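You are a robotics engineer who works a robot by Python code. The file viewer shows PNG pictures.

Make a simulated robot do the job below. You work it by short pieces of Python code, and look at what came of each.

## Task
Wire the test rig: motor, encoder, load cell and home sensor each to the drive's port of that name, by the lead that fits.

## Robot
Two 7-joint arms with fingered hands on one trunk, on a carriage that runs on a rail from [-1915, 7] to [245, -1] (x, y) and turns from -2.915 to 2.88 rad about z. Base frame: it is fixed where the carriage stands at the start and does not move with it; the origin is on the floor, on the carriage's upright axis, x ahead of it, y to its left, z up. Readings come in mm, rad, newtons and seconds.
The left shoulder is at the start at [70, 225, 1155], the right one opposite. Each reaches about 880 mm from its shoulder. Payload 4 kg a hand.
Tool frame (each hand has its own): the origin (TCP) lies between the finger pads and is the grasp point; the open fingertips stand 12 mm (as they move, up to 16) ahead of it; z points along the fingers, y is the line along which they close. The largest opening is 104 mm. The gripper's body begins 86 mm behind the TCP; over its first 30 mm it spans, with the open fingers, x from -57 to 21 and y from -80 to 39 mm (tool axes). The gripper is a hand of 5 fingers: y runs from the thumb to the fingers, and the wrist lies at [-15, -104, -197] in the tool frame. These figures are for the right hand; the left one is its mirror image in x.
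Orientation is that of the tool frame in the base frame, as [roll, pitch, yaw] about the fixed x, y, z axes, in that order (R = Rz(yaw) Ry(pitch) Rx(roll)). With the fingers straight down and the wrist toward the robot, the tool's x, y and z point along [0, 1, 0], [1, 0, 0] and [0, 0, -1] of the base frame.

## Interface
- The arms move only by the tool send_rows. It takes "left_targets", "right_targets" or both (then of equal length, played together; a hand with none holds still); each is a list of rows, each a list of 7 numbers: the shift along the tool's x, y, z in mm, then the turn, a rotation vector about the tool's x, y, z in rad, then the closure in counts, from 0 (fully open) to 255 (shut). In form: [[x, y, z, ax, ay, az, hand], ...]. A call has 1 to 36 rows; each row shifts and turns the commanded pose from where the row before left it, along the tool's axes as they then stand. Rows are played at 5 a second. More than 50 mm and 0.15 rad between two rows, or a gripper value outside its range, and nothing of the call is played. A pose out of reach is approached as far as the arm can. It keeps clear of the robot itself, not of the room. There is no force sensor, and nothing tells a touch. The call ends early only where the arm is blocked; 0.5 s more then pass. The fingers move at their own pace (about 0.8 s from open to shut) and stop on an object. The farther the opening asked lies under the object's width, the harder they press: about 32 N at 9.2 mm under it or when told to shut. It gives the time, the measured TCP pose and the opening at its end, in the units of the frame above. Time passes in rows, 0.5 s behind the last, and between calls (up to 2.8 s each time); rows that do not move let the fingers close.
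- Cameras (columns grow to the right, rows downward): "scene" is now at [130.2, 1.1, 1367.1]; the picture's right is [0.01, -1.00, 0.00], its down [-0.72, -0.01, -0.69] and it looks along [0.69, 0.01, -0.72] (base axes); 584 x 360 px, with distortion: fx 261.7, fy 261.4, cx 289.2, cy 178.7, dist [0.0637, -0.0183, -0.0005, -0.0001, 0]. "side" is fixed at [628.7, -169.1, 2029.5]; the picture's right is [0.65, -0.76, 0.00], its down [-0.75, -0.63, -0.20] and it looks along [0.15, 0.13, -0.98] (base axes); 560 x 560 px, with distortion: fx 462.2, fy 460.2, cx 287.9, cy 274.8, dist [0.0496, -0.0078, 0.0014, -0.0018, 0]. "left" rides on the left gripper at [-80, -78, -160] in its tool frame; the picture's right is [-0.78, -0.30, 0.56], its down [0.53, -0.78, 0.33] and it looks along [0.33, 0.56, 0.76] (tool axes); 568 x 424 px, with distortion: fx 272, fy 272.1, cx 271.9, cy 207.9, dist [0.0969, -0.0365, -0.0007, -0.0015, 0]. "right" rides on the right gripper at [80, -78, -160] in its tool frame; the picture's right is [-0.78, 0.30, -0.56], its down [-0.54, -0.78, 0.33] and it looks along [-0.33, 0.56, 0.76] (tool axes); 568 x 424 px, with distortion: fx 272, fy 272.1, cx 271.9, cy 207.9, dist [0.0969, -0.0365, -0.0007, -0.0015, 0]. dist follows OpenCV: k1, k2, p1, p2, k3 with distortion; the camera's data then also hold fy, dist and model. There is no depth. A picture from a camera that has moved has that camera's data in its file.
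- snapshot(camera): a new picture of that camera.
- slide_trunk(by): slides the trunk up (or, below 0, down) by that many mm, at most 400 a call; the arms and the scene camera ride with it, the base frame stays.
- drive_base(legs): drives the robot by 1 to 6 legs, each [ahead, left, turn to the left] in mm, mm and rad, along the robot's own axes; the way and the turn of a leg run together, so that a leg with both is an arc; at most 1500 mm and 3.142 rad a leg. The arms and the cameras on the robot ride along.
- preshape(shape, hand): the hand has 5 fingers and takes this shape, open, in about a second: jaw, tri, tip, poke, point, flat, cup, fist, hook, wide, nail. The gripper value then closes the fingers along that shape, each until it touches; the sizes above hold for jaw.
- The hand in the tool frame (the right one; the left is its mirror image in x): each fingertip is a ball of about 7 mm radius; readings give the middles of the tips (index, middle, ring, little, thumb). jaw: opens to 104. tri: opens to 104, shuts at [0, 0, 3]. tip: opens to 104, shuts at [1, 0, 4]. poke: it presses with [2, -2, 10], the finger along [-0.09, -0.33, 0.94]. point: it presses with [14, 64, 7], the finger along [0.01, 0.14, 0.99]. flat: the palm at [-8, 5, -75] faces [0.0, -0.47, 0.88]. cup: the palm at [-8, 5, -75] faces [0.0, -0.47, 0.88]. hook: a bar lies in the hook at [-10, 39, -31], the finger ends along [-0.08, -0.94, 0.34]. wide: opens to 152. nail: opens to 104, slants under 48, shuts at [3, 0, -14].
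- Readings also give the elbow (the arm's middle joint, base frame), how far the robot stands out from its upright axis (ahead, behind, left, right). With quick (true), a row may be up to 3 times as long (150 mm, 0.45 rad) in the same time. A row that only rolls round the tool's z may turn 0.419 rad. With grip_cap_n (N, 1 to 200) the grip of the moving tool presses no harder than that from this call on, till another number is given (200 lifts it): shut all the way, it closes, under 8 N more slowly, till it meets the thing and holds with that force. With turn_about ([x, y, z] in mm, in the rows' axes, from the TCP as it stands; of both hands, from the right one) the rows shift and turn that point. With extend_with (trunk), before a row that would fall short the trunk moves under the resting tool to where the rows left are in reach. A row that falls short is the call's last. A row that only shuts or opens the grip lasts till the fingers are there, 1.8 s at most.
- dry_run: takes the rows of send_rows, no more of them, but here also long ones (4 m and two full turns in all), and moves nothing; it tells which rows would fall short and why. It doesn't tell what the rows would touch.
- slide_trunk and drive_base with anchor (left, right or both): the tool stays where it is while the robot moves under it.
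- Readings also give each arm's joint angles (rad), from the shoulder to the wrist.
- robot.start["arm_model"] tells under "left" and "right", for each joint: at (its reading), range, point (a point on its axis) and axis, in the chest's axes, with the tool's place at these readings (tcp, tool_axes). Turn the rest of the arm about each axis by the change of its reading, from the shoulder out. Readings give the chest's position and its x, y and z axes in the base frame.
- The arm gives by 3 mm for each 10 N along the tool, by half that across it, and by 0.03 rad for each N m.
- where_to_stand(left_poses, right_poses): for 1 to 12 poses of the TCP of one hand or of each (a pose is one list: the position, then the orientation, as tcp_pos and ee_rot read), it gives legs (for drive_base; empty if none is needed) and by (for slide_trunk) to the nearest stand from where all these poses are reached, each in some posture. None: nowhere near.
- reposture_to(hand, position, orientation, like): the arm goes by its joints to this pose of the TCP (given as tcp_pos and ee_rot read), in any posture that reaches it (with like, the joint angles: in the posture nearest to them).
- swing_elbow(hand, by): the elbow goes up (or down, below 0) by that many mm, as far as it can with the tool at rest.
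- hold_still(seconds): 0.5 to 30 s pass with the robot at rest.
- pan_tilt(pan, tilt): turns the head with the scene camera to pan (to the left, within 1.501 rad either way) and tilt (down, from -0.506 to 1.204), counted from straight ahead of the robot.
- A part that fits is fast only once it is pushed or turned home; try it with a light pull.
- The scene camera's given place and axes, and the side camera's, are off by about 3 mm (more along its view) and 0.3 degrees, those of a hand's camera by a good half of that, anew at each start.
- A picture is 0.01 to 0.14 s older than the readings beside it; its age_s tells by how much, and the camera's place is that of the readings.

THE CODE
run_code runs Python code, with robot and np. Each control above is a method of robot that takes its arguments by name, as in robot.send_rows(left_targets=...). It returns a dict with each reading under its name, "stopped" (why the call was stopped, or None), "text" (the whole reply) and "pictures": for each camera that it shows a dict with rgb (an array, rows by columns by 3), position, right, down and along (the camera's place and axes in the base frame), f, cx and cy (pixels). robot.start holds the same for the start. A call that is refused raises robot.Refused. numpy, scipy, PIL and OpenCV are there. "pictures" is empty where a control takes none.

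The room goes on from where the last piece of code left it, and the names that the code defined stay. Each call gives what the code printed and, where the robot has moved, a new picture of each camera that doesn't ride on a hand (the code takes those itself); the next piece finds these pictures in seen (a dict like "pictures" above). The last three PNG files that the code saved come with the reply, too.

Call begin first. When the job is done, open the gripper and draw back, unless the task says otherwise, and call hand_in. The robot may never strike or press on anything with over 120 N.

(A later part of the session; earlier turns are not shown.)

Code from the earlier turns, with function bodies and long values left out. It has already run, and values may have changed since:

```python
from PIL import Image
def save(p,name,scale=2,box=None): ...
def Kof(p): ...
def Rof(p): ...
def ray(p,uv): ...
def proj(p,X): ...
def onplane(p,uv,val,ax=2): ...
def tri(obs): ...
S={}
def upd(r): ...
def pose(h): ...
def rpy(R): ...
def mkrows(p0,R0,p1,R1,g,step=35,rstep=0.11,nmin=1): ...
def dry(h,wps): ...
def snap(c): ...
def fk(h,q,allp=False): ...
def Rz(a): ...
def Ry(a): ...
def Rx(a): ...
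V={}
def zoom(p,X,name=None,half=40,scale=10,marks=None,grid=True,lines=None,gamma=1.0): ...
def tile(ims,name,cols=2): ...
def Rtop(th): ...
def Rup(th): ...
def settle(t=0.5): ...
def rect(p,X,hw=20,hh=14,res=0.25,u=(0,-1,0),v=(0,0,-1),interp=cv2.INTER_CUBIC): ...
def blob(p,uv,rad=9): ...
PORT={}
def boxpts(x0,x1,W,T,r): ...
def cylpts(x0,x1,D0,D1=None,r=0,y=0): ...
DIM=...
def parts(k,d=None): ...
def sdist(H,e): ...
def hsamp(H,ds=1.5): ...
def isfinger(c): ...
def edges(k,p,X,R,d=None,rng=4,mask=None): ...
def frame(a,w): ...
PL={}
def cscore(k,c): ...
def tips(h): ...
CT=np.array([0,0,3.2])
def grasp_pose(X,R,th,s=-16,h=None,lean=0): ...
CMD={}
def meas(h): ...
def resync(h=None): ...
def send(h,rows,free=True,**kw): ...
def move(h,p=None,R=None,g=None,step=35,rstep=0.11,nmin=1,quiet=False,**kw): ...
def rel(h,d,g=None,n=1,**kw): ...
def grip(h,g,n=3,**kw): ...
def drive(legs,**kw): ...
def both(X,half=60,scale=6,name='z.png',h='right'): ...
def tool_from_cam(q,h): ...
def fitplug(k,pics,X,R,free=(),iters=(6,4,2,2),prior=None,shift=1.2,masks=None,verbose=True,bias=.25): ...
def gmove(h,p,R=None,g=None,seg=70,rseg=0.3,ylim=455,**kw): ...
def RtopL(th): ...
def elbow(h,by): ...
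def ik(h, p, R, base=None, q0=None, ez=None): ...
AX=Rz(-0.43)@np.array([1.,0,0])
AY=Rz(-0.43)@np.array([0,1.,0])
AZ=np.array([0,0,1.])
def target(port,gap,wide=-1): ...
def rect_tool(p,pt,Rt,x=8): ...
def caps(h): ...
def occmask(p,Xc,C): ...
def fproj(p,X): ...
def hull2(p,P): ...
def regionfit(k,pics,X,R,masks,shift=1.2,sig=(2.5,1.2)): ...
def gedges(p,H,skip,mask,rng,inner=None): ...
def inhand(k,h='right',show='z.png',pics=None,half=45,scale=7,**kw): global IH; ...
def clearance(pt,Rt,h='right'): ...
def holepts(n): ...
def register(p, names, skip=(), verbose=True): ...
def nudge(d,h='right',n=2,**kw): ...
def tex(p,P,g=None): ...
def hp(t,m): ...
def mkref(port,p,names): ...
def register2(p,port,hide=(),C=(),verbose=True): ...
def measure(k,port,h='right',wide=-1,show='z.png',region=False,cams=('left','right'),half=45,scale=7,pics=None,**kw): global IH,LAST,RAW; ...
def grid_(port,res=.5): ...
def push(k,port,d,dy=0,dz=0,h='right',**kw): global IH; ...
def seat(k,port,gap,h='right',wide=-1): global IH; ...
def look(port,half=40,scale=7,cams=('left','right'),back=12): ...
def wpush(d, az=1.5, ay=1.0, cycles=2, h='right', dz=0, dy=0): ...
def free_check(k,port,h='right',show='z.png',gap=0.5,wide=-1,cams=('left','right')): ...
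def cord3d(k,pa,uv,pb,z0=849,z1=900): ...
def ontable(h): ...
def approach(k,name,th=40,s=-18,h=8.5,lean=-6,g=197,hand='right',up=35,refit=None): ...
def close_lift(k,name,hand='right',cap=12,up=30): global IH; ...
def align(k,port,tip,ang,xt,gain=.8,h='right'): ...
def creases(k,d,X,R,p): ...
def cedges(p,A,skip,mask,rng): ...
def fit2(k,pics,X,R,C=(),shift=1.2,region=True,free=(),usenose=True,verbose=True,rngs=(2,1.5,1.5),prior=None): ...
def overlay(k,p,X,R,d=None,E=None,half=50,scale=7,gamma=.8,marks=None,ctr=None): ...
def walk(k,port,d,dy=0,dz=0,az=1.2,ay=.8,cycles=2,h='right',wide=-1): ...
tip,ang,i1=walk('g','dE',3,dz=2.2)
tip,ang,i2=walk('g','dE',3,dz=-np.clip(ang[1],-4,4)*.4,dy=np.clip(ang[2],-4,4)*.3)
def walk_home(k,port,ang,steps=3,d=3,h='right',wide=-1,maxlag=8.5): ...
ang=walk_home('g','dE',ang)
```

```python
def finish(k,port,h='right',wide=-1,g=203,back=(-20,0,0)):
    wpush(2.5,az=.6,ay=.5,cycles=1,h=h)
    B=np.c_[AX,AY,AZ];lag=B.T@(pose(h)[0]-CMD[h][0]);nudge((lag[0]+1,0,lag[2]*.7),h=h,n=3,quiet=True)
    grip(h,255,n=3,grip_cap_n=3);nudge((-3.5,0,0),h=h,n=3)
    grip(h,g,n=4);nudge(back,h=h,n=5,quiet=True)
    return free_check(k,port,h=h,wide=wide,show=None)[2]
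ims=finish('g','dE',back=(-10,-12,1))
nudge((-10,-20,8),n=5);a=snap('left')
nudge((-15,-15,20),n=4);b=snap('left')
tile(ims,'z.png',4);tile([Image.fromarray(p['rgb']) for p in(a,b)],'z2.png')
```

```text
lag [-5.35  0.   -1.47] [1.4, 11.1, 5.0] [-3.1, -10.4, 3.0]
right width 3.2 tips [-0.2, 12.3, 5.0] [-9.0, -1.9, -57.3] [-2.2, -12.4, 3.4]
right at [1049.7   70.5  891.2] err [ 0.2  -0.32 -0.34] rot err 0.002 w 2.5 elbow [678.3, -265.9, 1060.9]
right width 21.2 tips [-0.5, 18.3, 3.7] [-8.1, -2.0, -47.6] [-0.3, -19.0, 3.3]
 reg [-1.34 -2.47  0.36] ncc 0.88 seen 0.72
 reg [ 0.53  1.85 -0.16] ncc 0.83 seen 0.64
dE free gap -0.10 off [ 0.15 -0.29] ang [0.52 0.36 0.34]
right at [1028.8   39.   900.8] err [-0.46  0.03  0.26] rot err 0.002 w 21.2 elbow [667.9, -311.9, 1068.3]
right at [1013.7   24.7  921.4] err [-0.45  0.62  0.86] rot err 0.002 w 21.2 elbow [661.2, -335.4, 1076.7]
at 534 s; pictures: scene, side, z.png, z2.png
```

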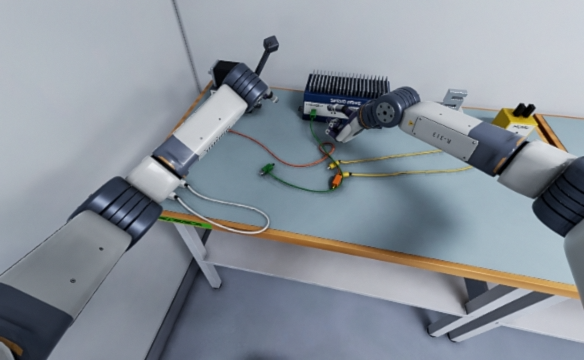

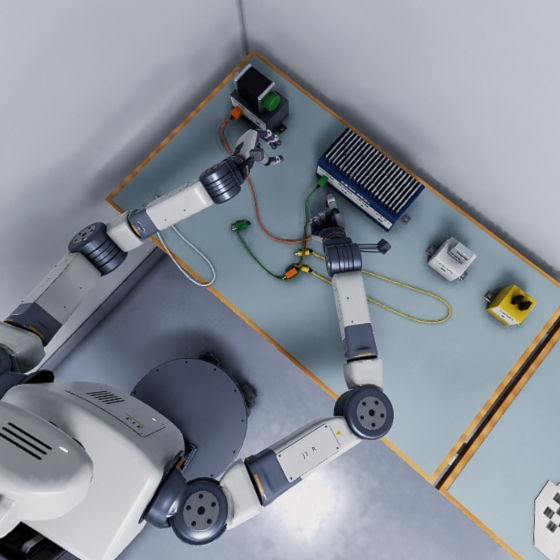

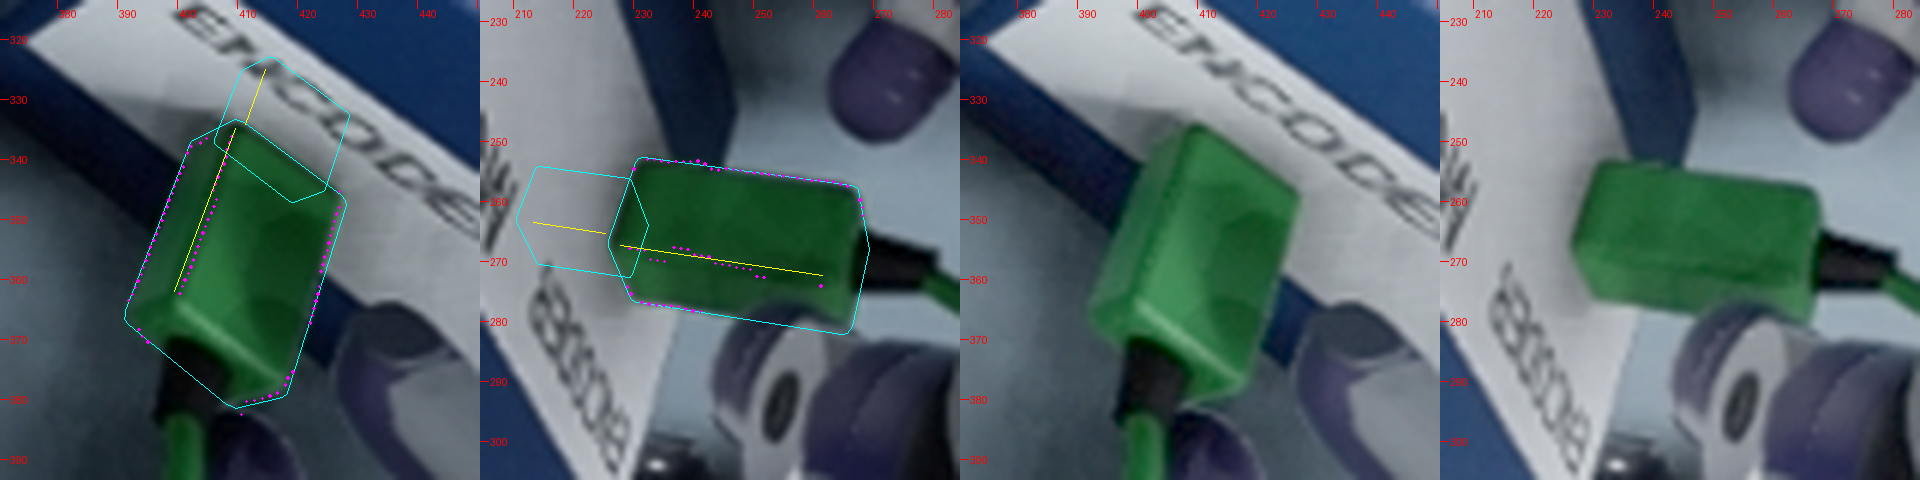

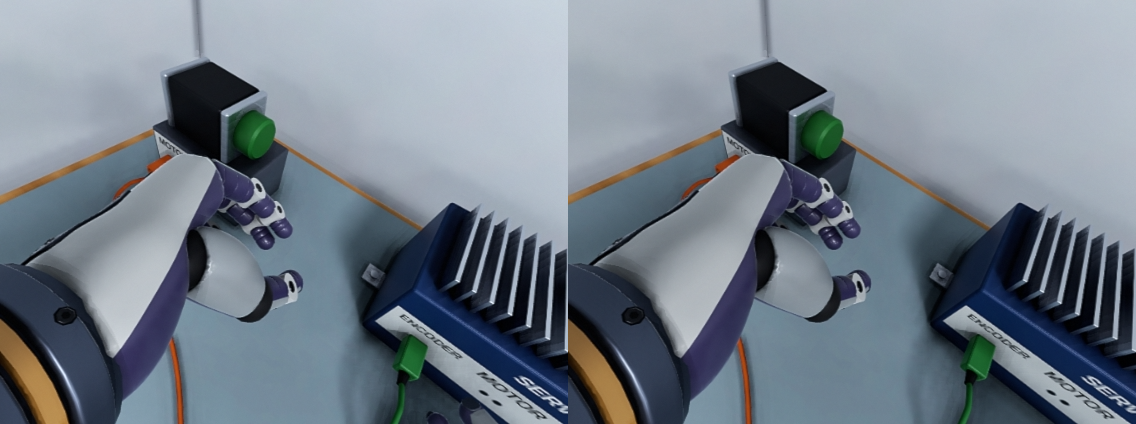

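```python
gmove('right',(950,-30,980))
gmove('right',(850,-130,950),Rz(85)@Rtop(0),g=197)
settle();V['j0']=snap('right')
gmove('right',(860,-160,930),Rz(100)@Rx(0)@Rtop(-20))
settle();V['j1']=snap('right')
save(V['j0'],'z.png',2);save(V['j1'],'z2.png',2)
```

```text
right at [949.1 -30.2 979.5] err [-0.9 -0.2 -0.5] rot err 0.002 w 21.2 elbow [622.0, -414.7, 1106.7]
right at [ 850.  -129.8  949.8] err [ 0.   0.2 -0.2] rot err 0.004 w 23.0 elbow [615.6, -427.3, 1174.8]
right at [ 860.6 -160.7  930.8] err [ 0.6 -0.7  0.8] rot err 0.005 w 23.0 elbow [625.7, -415.6, 1179.8]
at 548 s; pictures: scene, side, z.png, z2.png
```

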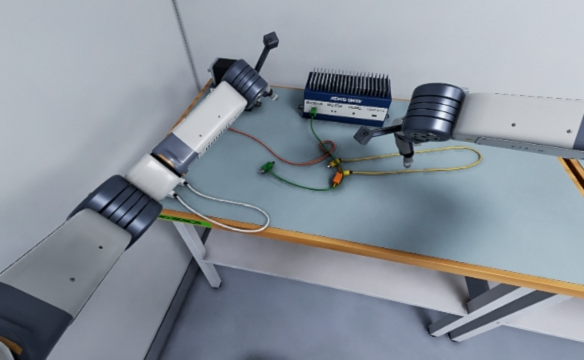

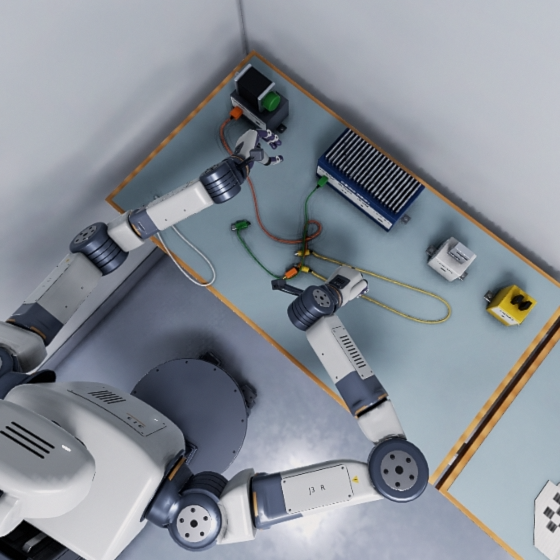

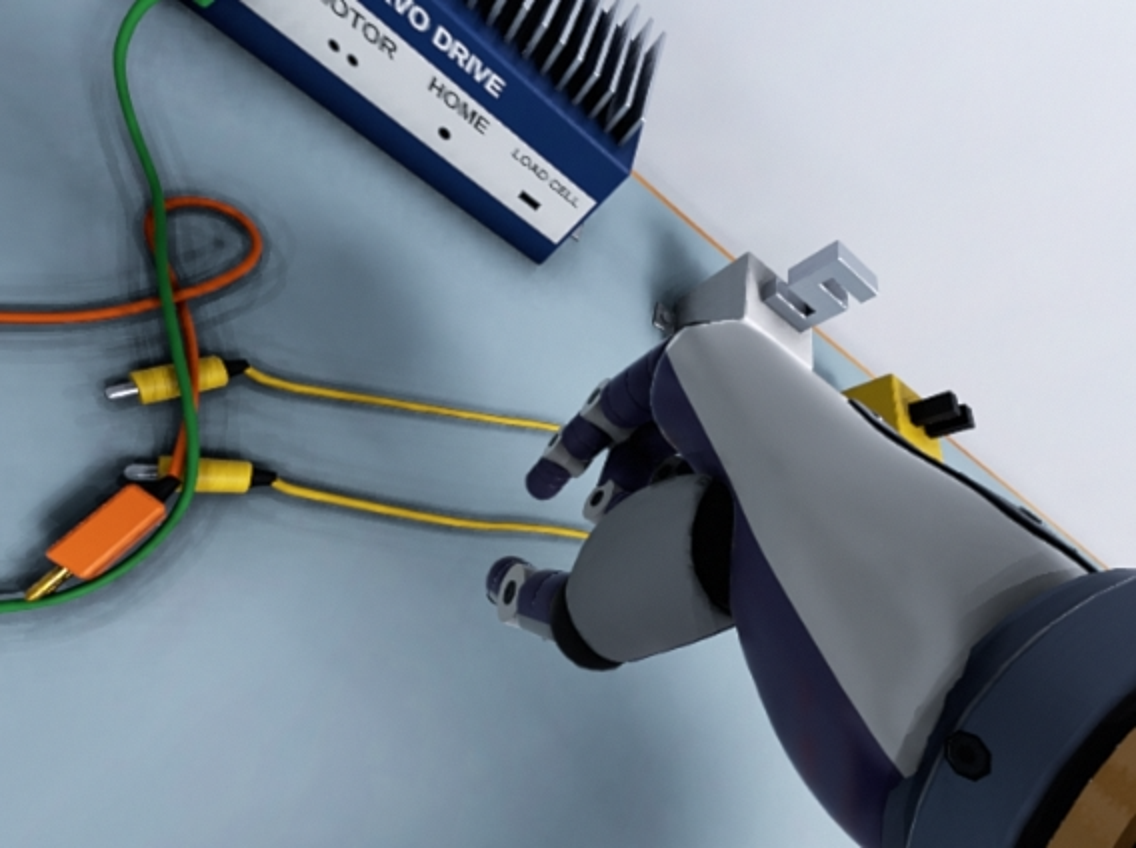

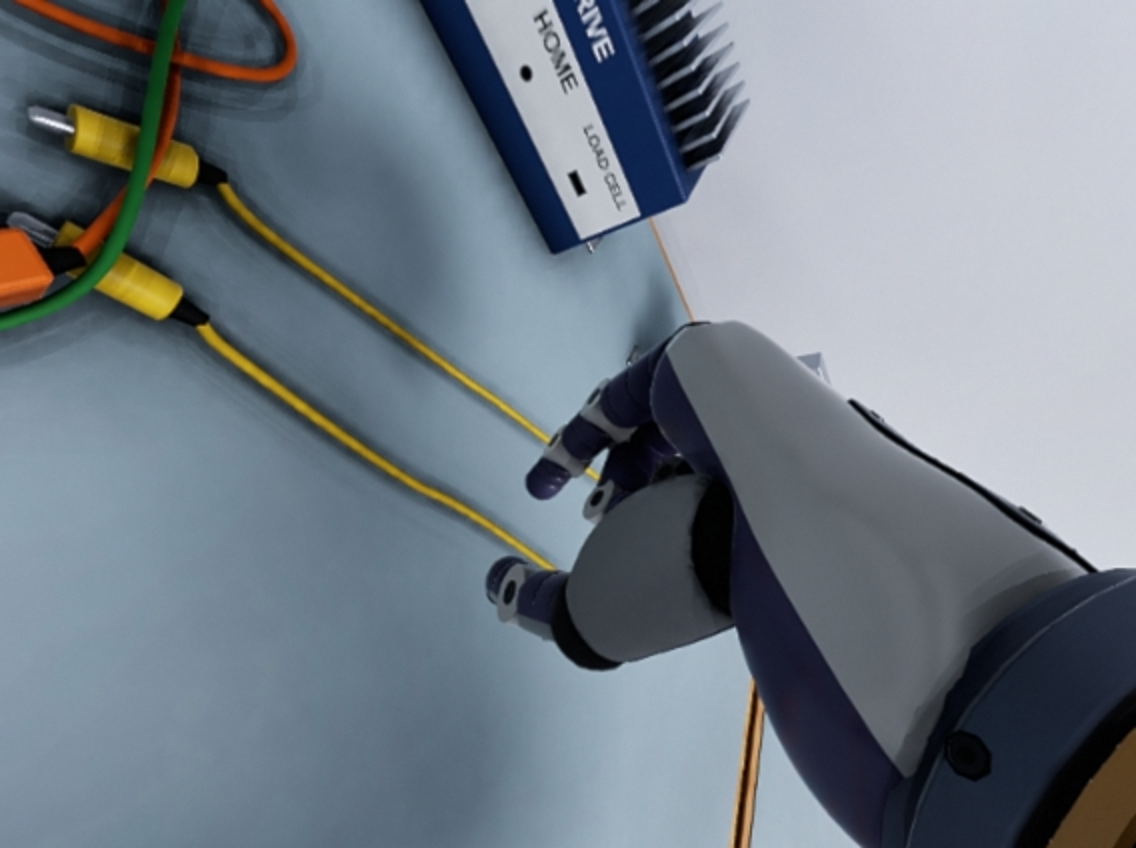

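```python
for uv in[(86,165),(92,195),(97,225),(94,250),(83,268)]: print(uv,cord3d('g',V['j0'],uv,V['j1']))
for uv in[(86,8),(78,55),(68,100),(55,128)]: print('b',uv,cord3d('g',V['j1'],uv,V['j0']))
print(onplane(V['j0'],(20,293),866),onplane(V['j0'],(75,252),870),onplane(V['j0'],(33,283),870))
```

```text
(86, 165) [array([903.52,   8.43, 850.5 ]), array([891.46,   3.31, 876.25])]
(92, 195) [array([872.16, -11.22, 874.25])]
(97, 225) [array([852.58, -25.15, 874.  ])]
(94, 250) [array([835.17, -32.54, 874.25])]
(83, 268) [array([821.6 , -32.99, 874.25])]
b (86, 8) [array([906.88,  14.39, 879.75])]
b (78, 55) [array([879.37,  -5.82, 882.75])]
b (68, 100) [array([855.34, -22.73, 884.25])]
b (55, 128) [array([844.09, -30.22, 874.25])]
[797.72 -10.74 866.  ] [830.53 -23.09 870.  ] [804.72 -13.72 870.  ]
at 548 s; pictures: none, as the robot has not moved
```

```python
gmove('right',(860,-60,950),Rz(70)@Rtop(10))
Rc=Rz(35)@Rtop(15)
gmove('right',(862,-45,925),Rc,g=215)
settle();V['j2']=snap('right')
for uv in[(86,165),(92,195),(97,225),(94,250)]: print(uv,cord3d('g',V['j0'],uv,V['j2']))
for uv in[(95,165),(98,195),(89,228)]: print('o',uv,cord3d('o',V['j0'],uv,V['j2']))
zoom(V['j2'],(865,-15,870),'z.png',half=90,scale=5,gamma=.7)
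```

```text
right at [859.9 -60.8 949.6] err [-0.1 -0.8 -0.4] rot err 0.007 w 23.0 elbow [653.1, -377.5, 1161.4]
right at [862.5 -46.  925.9] err [ 0.5 -1.   0.9] rot err 0.002 w 17.6 elbow [677.4, -309.7, 1140.0]
(86, 165) [array([899.07,   6.54, 860.  ]), array([892.86,   3.9 , 873.25])]
(92, 195) [array([878.19,  -9.08, 858.5 ])]
(97, 225) [array([854.76, -24.59, 866.75]), array([847.41, -26.47, 891.25])]
(94, 250) [array([839.41, -31.69, 855.5 ])]
o (95, 165) [array([906.87,   3.23, 851.25]), array([886.71,  -4.26, 893.  ])]
o (98, 195) [array([881.53, -12.06, 855.25])]
o (89, 228) [array([852.36, -20.75, 860.  ]), array([845.1 , -23.07, 885.75])]
at 554 s; pictures: scene, side, z.png
```

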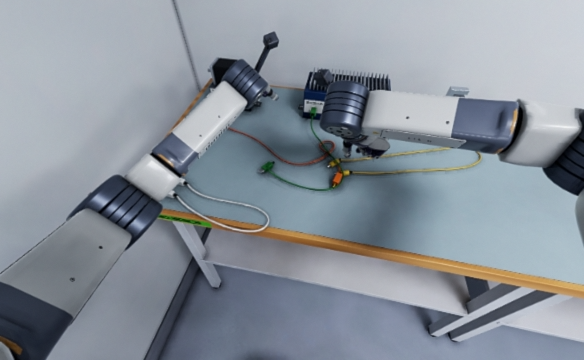

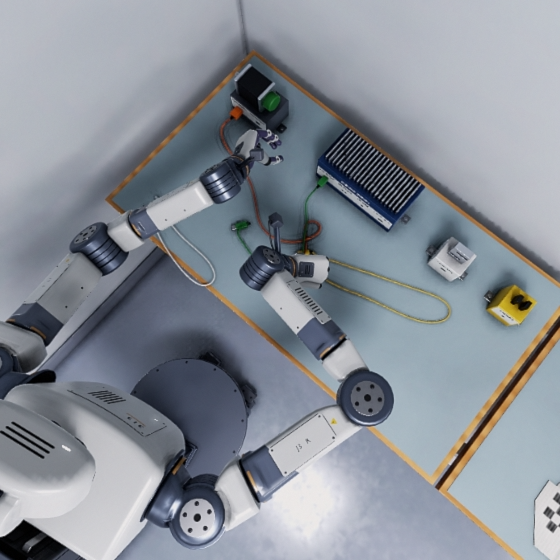

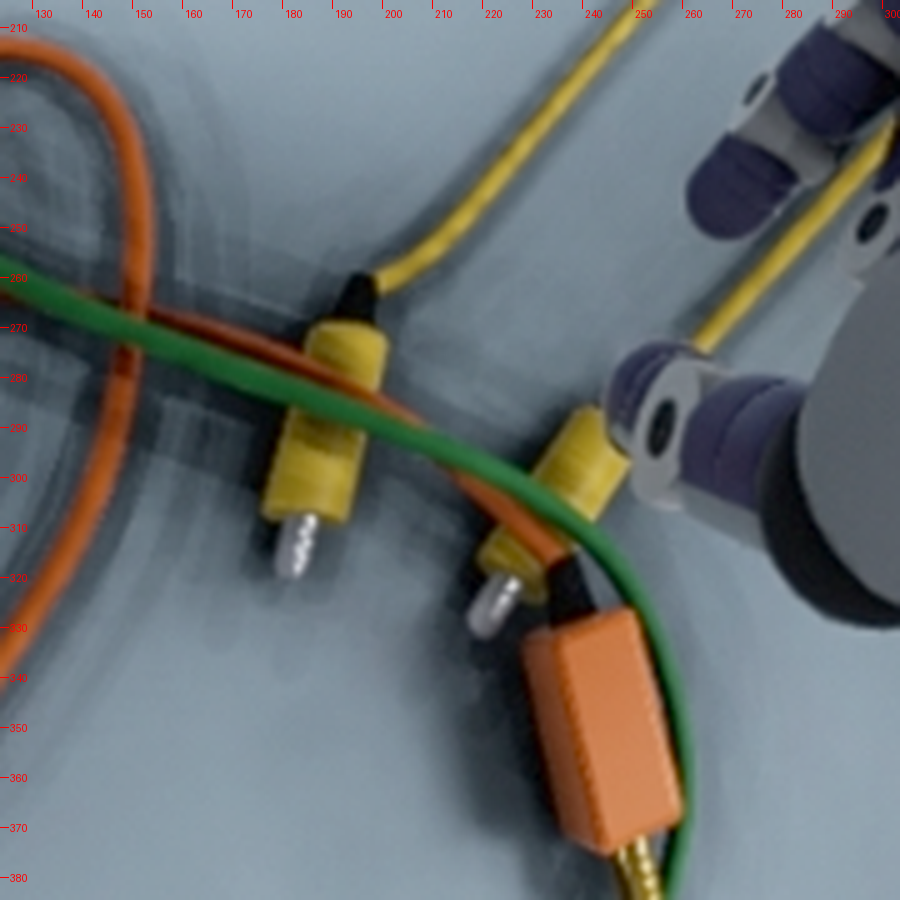

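```python
for uv in[(130,260),(150,270),(170,278),(190,285),(210,293),(230,303),(245,317),(256,340)]: print(uv,cord3d('g',V['j2'],uv,V['j1']),cord3d('g',V['j2'],uv,V['j0']))
for uv in[(170,271),(190,279),(228,310)]: print('o',uv,cord3d('o',V['j2'],uv,V['j1']))
print(tri([(V['j0'],(85,190)),(V['j1'],(66,73)),(V['j2'],(189,289))]),tri([(V['j0'],(55,196)),(V['j1'],(16,58)),(V['j2'],(181.5,318))]))
```

```text
(130, 260) [array([926.12,  23.5 , 856.25])] [array([923.59,  24.  , 864.  ])]
(150, 270) [array([911.67,  14.43, 854.  ]), array([908.5 ,  15.63, 866.  ])] [array([909.36,  15.31, 862.75])]
(170, 278) [array([898.13,   4.19, 851.75]), array([896.63,   5.21, 859.  ])] [array([896.11,   5.56, 861.5 ])]
(190, 285) [array([883.65,  -5.68, 856.5 ]), array([881.82,  -3.47, 868.5 ]), array([880.99,  -2.46, 874.  ])] [array([882.51,  -4.3 , 864.  ]), array([879.92,  -1.17, 881.  ])]
(210, 293) [array([869.55, -17.38, 851.25]), array([869.11, -16.3 , 856.  ]), array([868.29, -14.26, 865.  ]), array([867.37, -11.98, 875.  ]), array([866.91, -10.85, 880.  ]), array([866.7 , -10.34, 882.25]), array([866.31,  -9.37, 886.5 ])] [array([868.58, -15.  , 861.75]), array([867.18, -11.53, 877.  ]), array([866.49,  -9.82, 884.5 ]), array([865.3 ,  -6.87, 897.5 ])]
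(230, 303) [array([852.82, -26.46, 855.5 ]), array([851.77, -15.18, 897.5 ])] [array([852.71, -25.32, 859.75])]
(245, 317) [array([836.1 , -31.61, 854.5 ]), array([837.35, -23.25, 883.5 ])] [array([836.25, -30.6 , 858.  ])]
(256, 340) [] [array([816.68, -28.62, 858.75])]
o (170, 271) [array([902.54,   2.19, 855.75]), array([900.31,   3.66, 865.5 ]), array([898.82,   4.64, 872.  ])]
o (190, 279) [array([889.06,  -9.16, 850.5 ]), array([888.17,  -8.14, 855.75])]
o (228, 310) [array([849.02, -21.93, 856.25]), array([848.63, -11.84, 896.5 ])]
(array([881.45,  -4.12, 856.  ]), [1.55, 2.09, 0.55]) (array([866.1 ,  10.22, 853.82]), [1.19, 1.22, 1.5])
at 554 s; pictures: none, as the robot has not moved
```

```python
gmove('left',(1000,300,1060),Rz(-20)@RtopL(45),seg=40)
gmove('right',(850,60,950),Rz(60)@Rtop(10))
gmove('right',(850,130,935),Rz(80)@Rtop(5))
settle();V['k0']=snap('right')
gmove('right',(800,120,935),Rz(35)@Rtop(10))
settle();V['k1']=snap('right')
tile([zoom(V[k],(820,165,865),half=75,scale=5,gamma=.7) for k in('k0','k1')],'z.png')
```

```text
left at [ 999.7  299.7 1060.6] err [-0.3 -0.3  0.6] rot err 0.002 w 22.2 elbow [563.9, 367.9, 1041.7]
right at [849.8  62.4 950.9] err [-0.2  2.4  0.9] rot err 0.003 w 17.6 elbow [694.9, -243.6, 1159.4]
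right at [849.6 130.6 935.3] err [-0.4  0.6  0.3] rot err 0.002 w 17.6 elbow [692.8, -196.8, 1159.2]
right at [800.9 119.8 935.7] err [ 0.9 -0.2  0.7] rot err 0.004 w 17.6 elbow [686.7, -138.2, 1188.5]
at 565 s; pictures: scene, side, z.png
```

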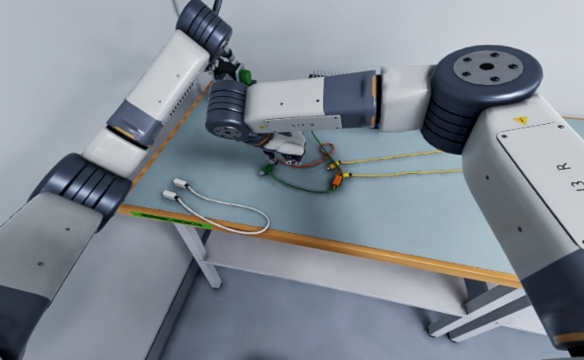

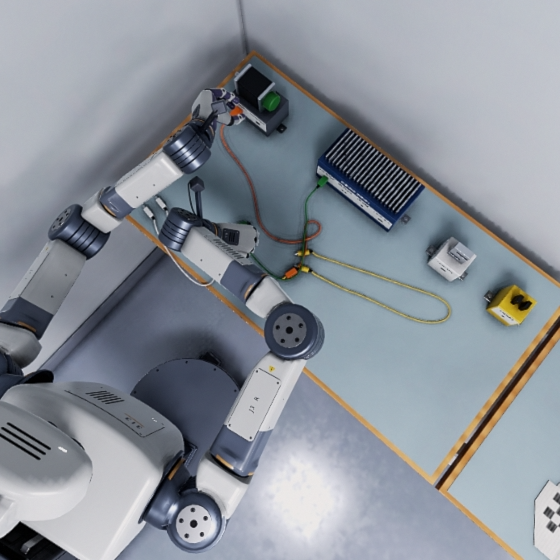

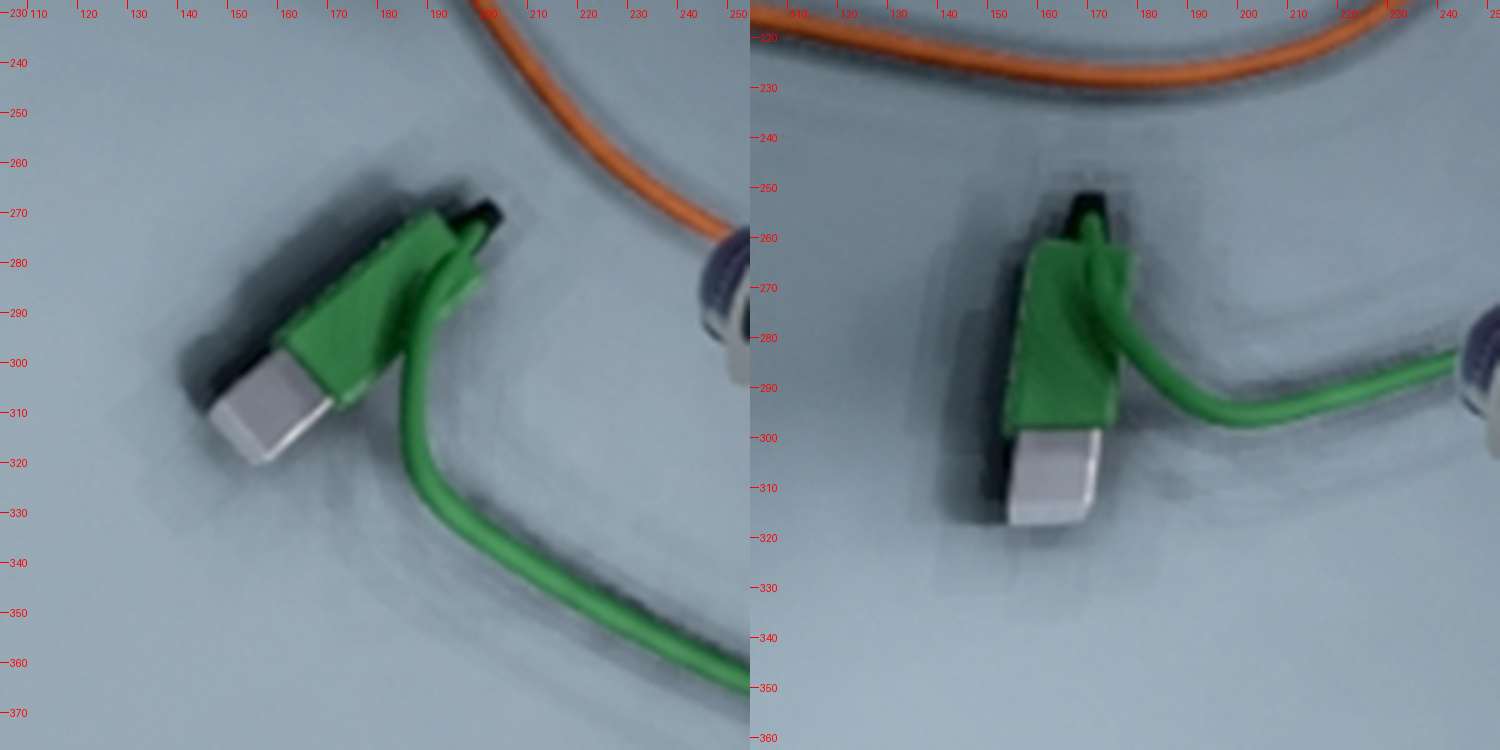

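```python
for uv in[(193,283),(188,297),(187,312),(191,326),(205,338),(225,350),(250,363)]: print(uv,cord3d('g',V['k0'],uv,V['k1']))
f=tri([(V['k0'],(165.5,302.5)),(V['k1'],(164,298.5))]);b=tri([(V['k0'],(195,276)),(V['k1'],(168,261))]);print(f,b)
X,R,d,pp,E=fit2('g',[V['k0'],V['k1']],f[0]-[0,0,4],frame((f[0]-b[0])*[1,1,0],(0,1,0)),region=False,rngs=(4,3,2));PL['gA']=(X,R)
```

```text
(193, 283) [array([834.66, 162.03, 874.25])]
(188, 297) [array([823.69, 162.52, 874.25])]
(187, 312) [array([813.27, 159.86, 874.25])]
(191, 326) [array([804.63, 153.91, 874.25])]
(205, 338) [array([798.68, 141.07, 874.25])]
(225, 350) [array([793.44, 123.09, 873.75])]
(250, 363) []
(array([819.15, 175.  , 853.78]), [0.67, 0.67]) (array([847.9 , 156.39, 842.44]), [0.68, 0.68])
g X [818.77 175.17 855.34] axis [-0.85  0.52  0.08] wide [ 0.53  0.85 -0.01] {} n [[66, 37], [56, 35]] bias [ 0.06 -0.03] sh [1.07 0.98]
at 565 s; pictures: none, as the robot has not moved
```

```python
gmove('right',(800,45,935),Rz(35)@Rtop(10))
settle();V['k2']=snap('right')
gmove('right',(875,90,935),Rz(35)@Rtop(10))
settle();V['k3']=snap('right')
print([V[k]['position'] for k in('k0','k2','k3')])
for uv in[(193,283),(188,297),(187,312),(191,326),(205,338),(225,350),(250,363)]: print(uv,cord3d('g',V['k0'],uv,V['k2']),cord3d('g',V['k0'],uv,V['k3']))
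X,R,d,pp,E=fit2('g',[V['k0'],V['k2'],V['k3']],*PL['gA'],region=False,rngs=(4,3,2));PL['gA']=(X,R)
tile([overlay('g',p,X,R,d,e,half=50,scale=5) for p,e in zip(pp,E)],'z.png',3)
```

```text
right at [800.8  44.4 934.6] err [ 0.8 -0.6 -0.4] rot err 0.004 w 17.6 elbow [691.8, -211.5, 1211.7]
right at [875.8  91.  934.6] err [ 0.8  1.  -0.4] rot err 0.005 w 17.6 elbow [686.9, -150.1, 1200.5]
[array([ 784.6,  208.4, 1102.2]), array([ 796.8,  136.8, 1106.5]), array([ 874. ,  182.5, 1106.6])]
(193, 283) [array([834.66, 162.03, 874.25])] [array([834.93, 161.78, 873.  ])]
(188, 297) [array([822.96, 163.38, 878.5 ])] [array([825.45, 160.46, 864.  ]), array([822.45, 163.98, 881.5 ])]
(187, 312) [array([813.52, 159.43, 872.25])] [array([814.  , 158.64, 868.5 ])]
(191, 326) [array([805.02, 152.83, 869.75])] [array([805.13, 152.53, 868.5 ])]
(205, 338) [array([799.31, 138.04, 864.  ])] [array([799.44, 137.45, 862.  ])]
(225, 350) [array([793.93, 118.33, 861.  ]), array([793.4 , 123.46, 874.75])] [array([794.14, 116.37, 855.75])]
(250, 363) [array([788.26,  93.11, 858.75]), array([788.07,  99.03, 871.25])] [array([788.35,  90.27, 852.75])]
g X [818.91 174.81 857.87] axis [-0.84  0.54 -0.01] wide [0.54 0.84 0.03] {} n [[65, 38], [91, 57], [78, 0]] bias [-0.08 -0.06 -0.19] sh [0.21 1.19 1.05]
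at 570 s; pictures: scene, side, z.png
```

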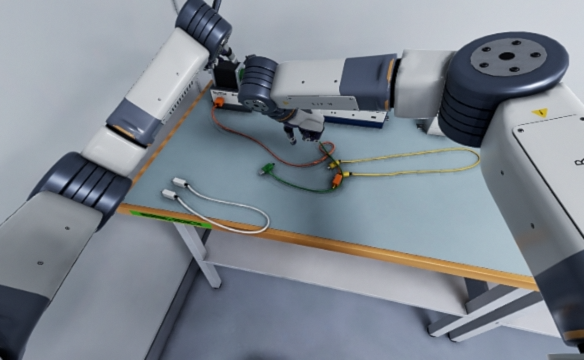

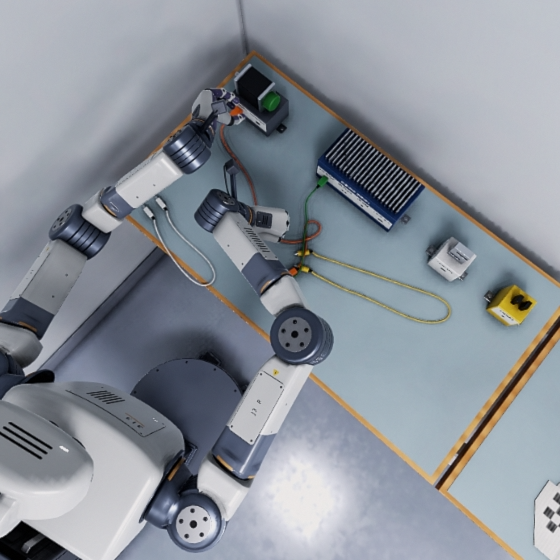

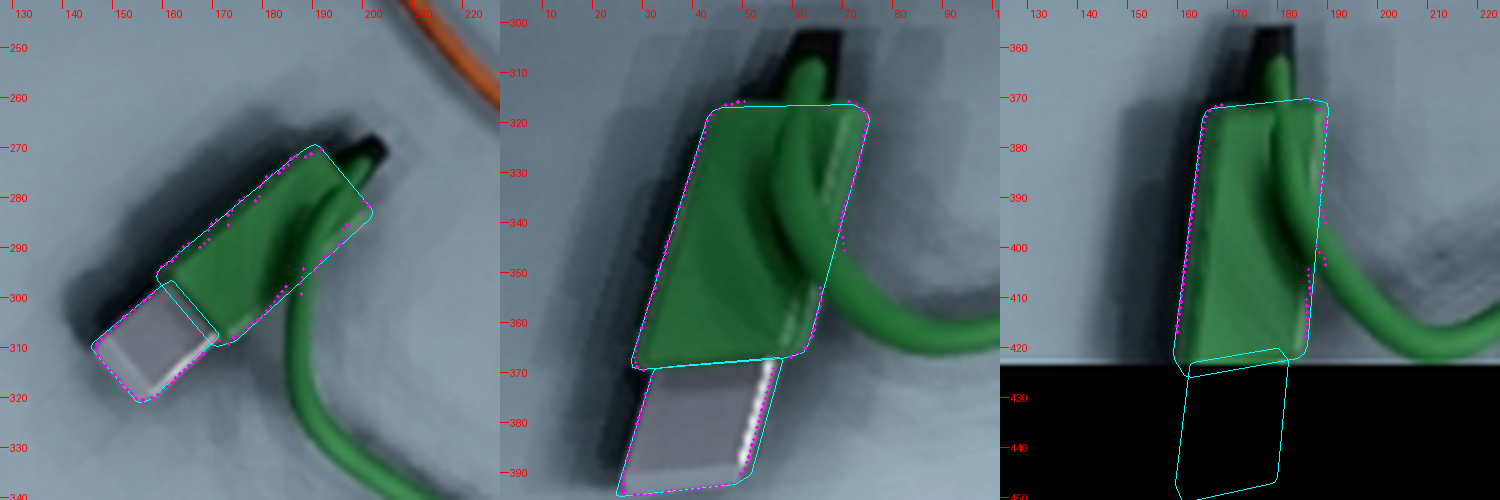

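```python
ZT=850.
gmove('left',(960,420,1080),RtopL(45),seg=40);print(S['left_elbow'])
Rc=Rz(69)@Rtop(15);c=np.array([803,147,864.5])
gmove('right',c-Rc@CT+[0,0,40],Rc,g=215)
move('right',c-Rc@CT,Rc,step=8)
a=snap('right')
grip('right',249,n=4,grip_cap_n=6)
rel('right',(0,-5,30),step=8)
b=snap('right')
gmove('right',(803,115,960),step=20)
c_=snap('right')
tile([zoom(p,(250,270),half=60,scale=5,gamma=.7) for p in(a,b,c_)],'z.png',3)
```

```text
left at [ 960.1  419.9 1080.5] err [ 0.1 -0.1  0.5] rot err 0.005 w 22.2 elbow [542.8, 405.3, 1053.6]
[542.8, 405.3, 1053.6]
right at [801.3 145.7 906.3] err [-1.4  -0.53 -1.29] rot err 0.003 w 17.6 elbow [692.2, -180.7, 1198.3]
right at [802.5 145.8 867.2] err [-0.2  -0.43 -0.39] rot err 0.002 w 17.6 elbow [692.7, -175.6, 1172.0]
right width 5.3 tips [1.7, 6.2, 3.1] [-8.1, -3.7, -57.5] [1.4, -7.2, 2.6]
right at [800.8 140.7 897.1] err [-1.86 -0.44 -0.41] rot err 0.002 w 5.3 elbow [692.5, -186.5, 1191.9]
right at [801.6 115.9 959.9] err [-1.4  0.9 -0.1] rot err 0.002 w 5.2 elbow [686.6, -217.9, 1229.1]
at 581 s; pictures: scene, side, z.png
```

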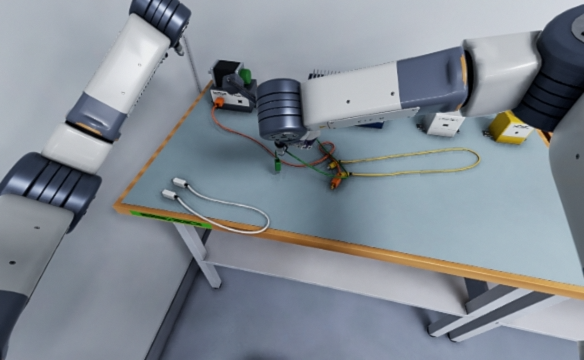

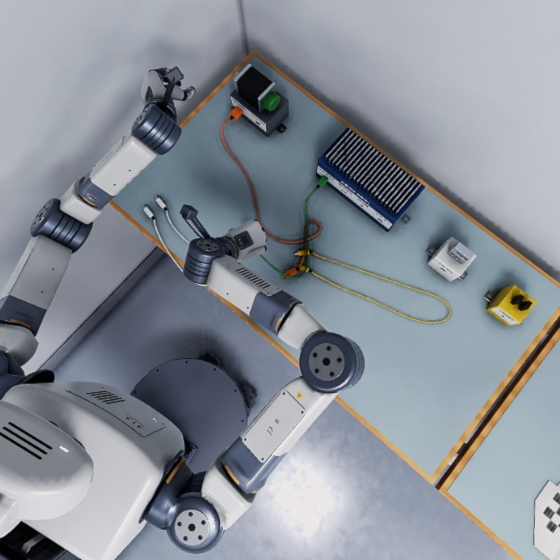

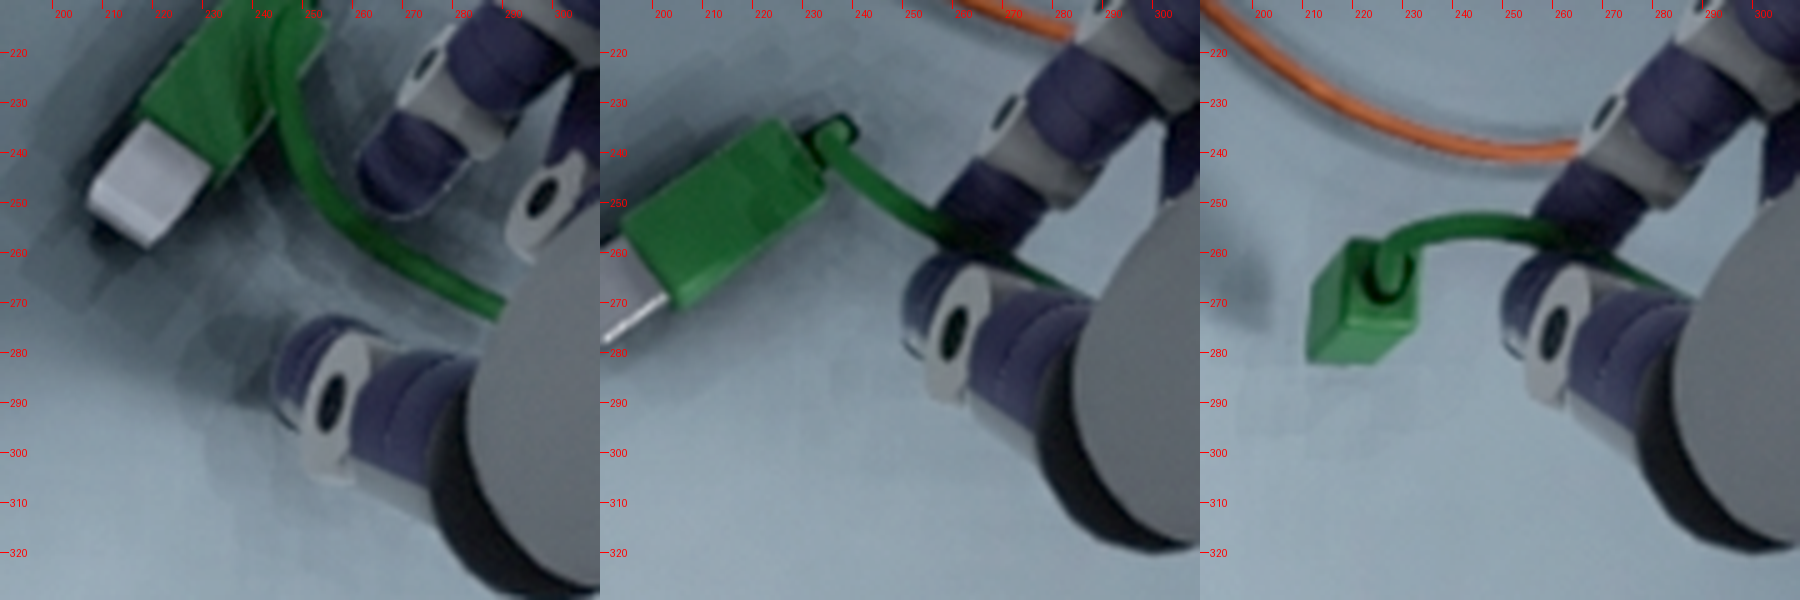

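```python
Rc2=Rz(60)@Rtop(35)
gmove('right',(780,0,1010),Rc2,step=25)
a=snap('scene')
gmove('right',(790,-20,1110),step=25)
b=snap('scene')
gmove('right',(810,0,1190),step=25)
c_=snap('scene')
tile([zoom(p,(850,0,880),half=70,scale=4,gamma=.7) for p in(a,b,c_)],'z.png',3)
```

```text
right at [ 779.6    0.  1011.9] err [-0.4  0.   1.9] rot err 0.005 w 5.2 elbow [648.5, -370.0, 1230.4]
right at [ 788.7  -19.5 1109. ] err [-1.3  0.5 -1. ] rot err 0.003 w 5.2 elbow [618.1, -396.9, 1270.4]
right at [ 808.6    0.2 1189.7] err [-1.4  0.2 -0.3] rot err 0.006 w 5.2 elbow [616.7, -370.8, 1305.0]
at 594 s; pictures: scene, side, z.png
```

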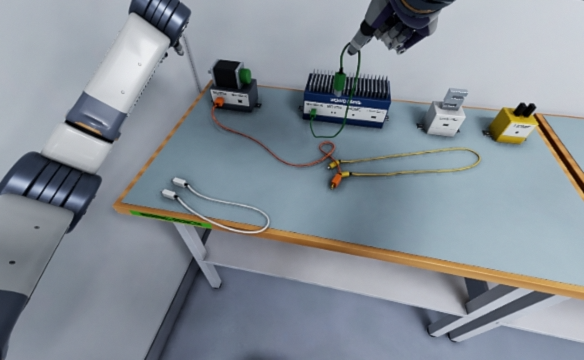

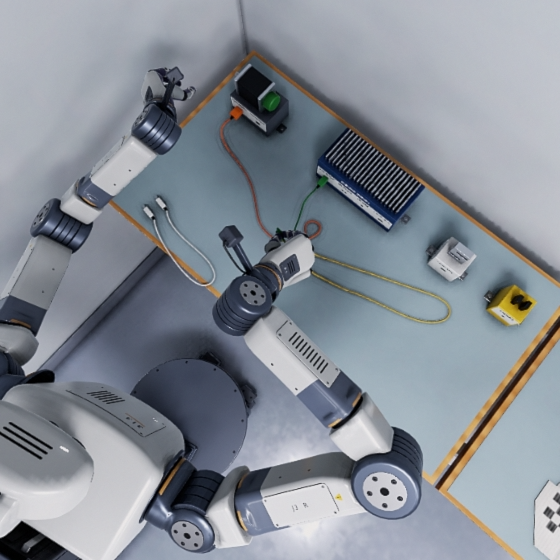

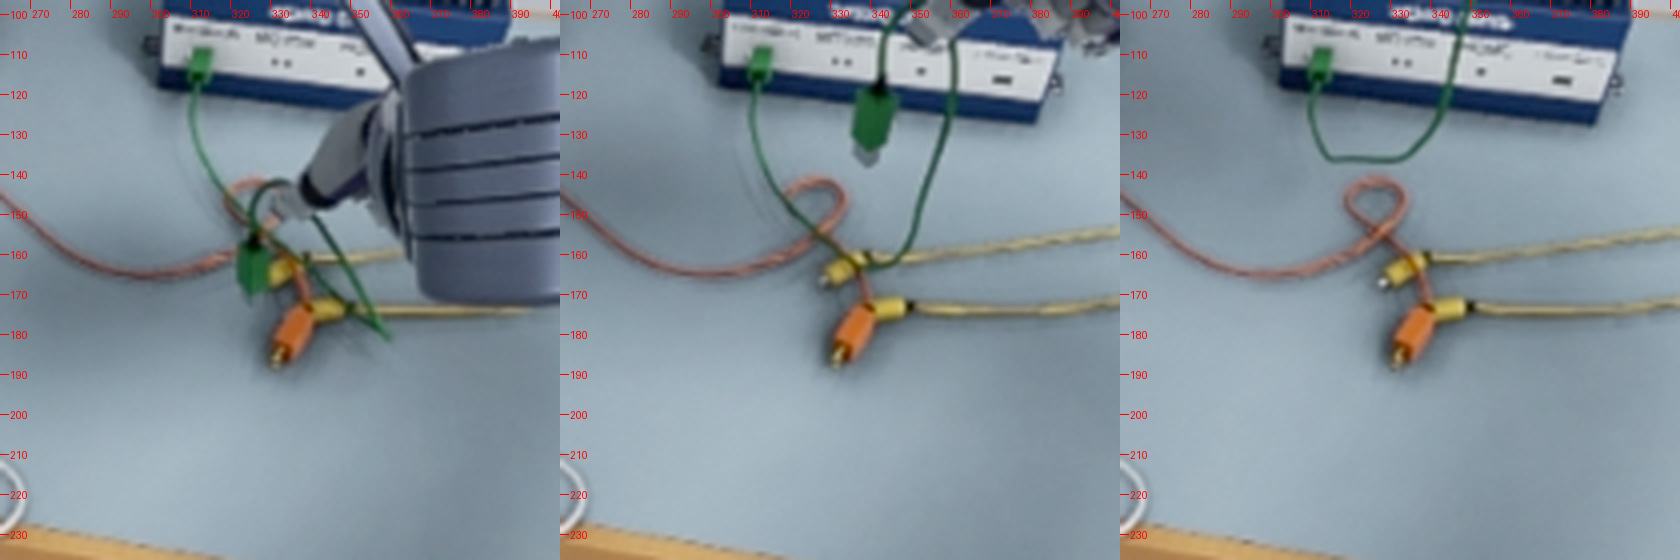

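```python
gmove('right',(780,130,1130),Rz(50)@Rtop(30),step=25)
gmove('right',(790,190,1020),Rz(45)@Rtop(20),step=25)
gmove('right',(860,230,950),Rz(40)@Rtop(15),step=20)
settle(2);a=snap('right');s1=snap('scene')
move('right',(860,230,926),step=6)
b=snap('right')
tile([Image.fromarray(p['rgb']) for p in(a,b)],'z.png')
print(S['right_joint angles'])
```

```text
right at [ 779.4  127.8 1131.5] err [-0.6 -2.2  1.5] rot err 0.004 w 5.2 elbow [654.0, -204.4, 1321.6]
right at [ 790.2  189.9 1020.6] err [ 0.2 -0.1  0.6] rot err 0.002 w 5.2 elbow [665.8, -107.5, 1254.3]
right at [858.2 230.5 949.8] err [-1.8  0.5 -0.2] rot err 0.006 w 5.2 elbow [650.1, -40.3, 1157.6]
right at [859.2 231.3 925.8] err [-0.8  1.3 -0.2] rot err 0.002 w 5.2 elbow [647.4, -36.8, 1148.5]
[1.543, -0.281, -1.705, 0.866, -2.166, 1.67, -0.843]
at 609 s; pictures: scene, side, z.png
```

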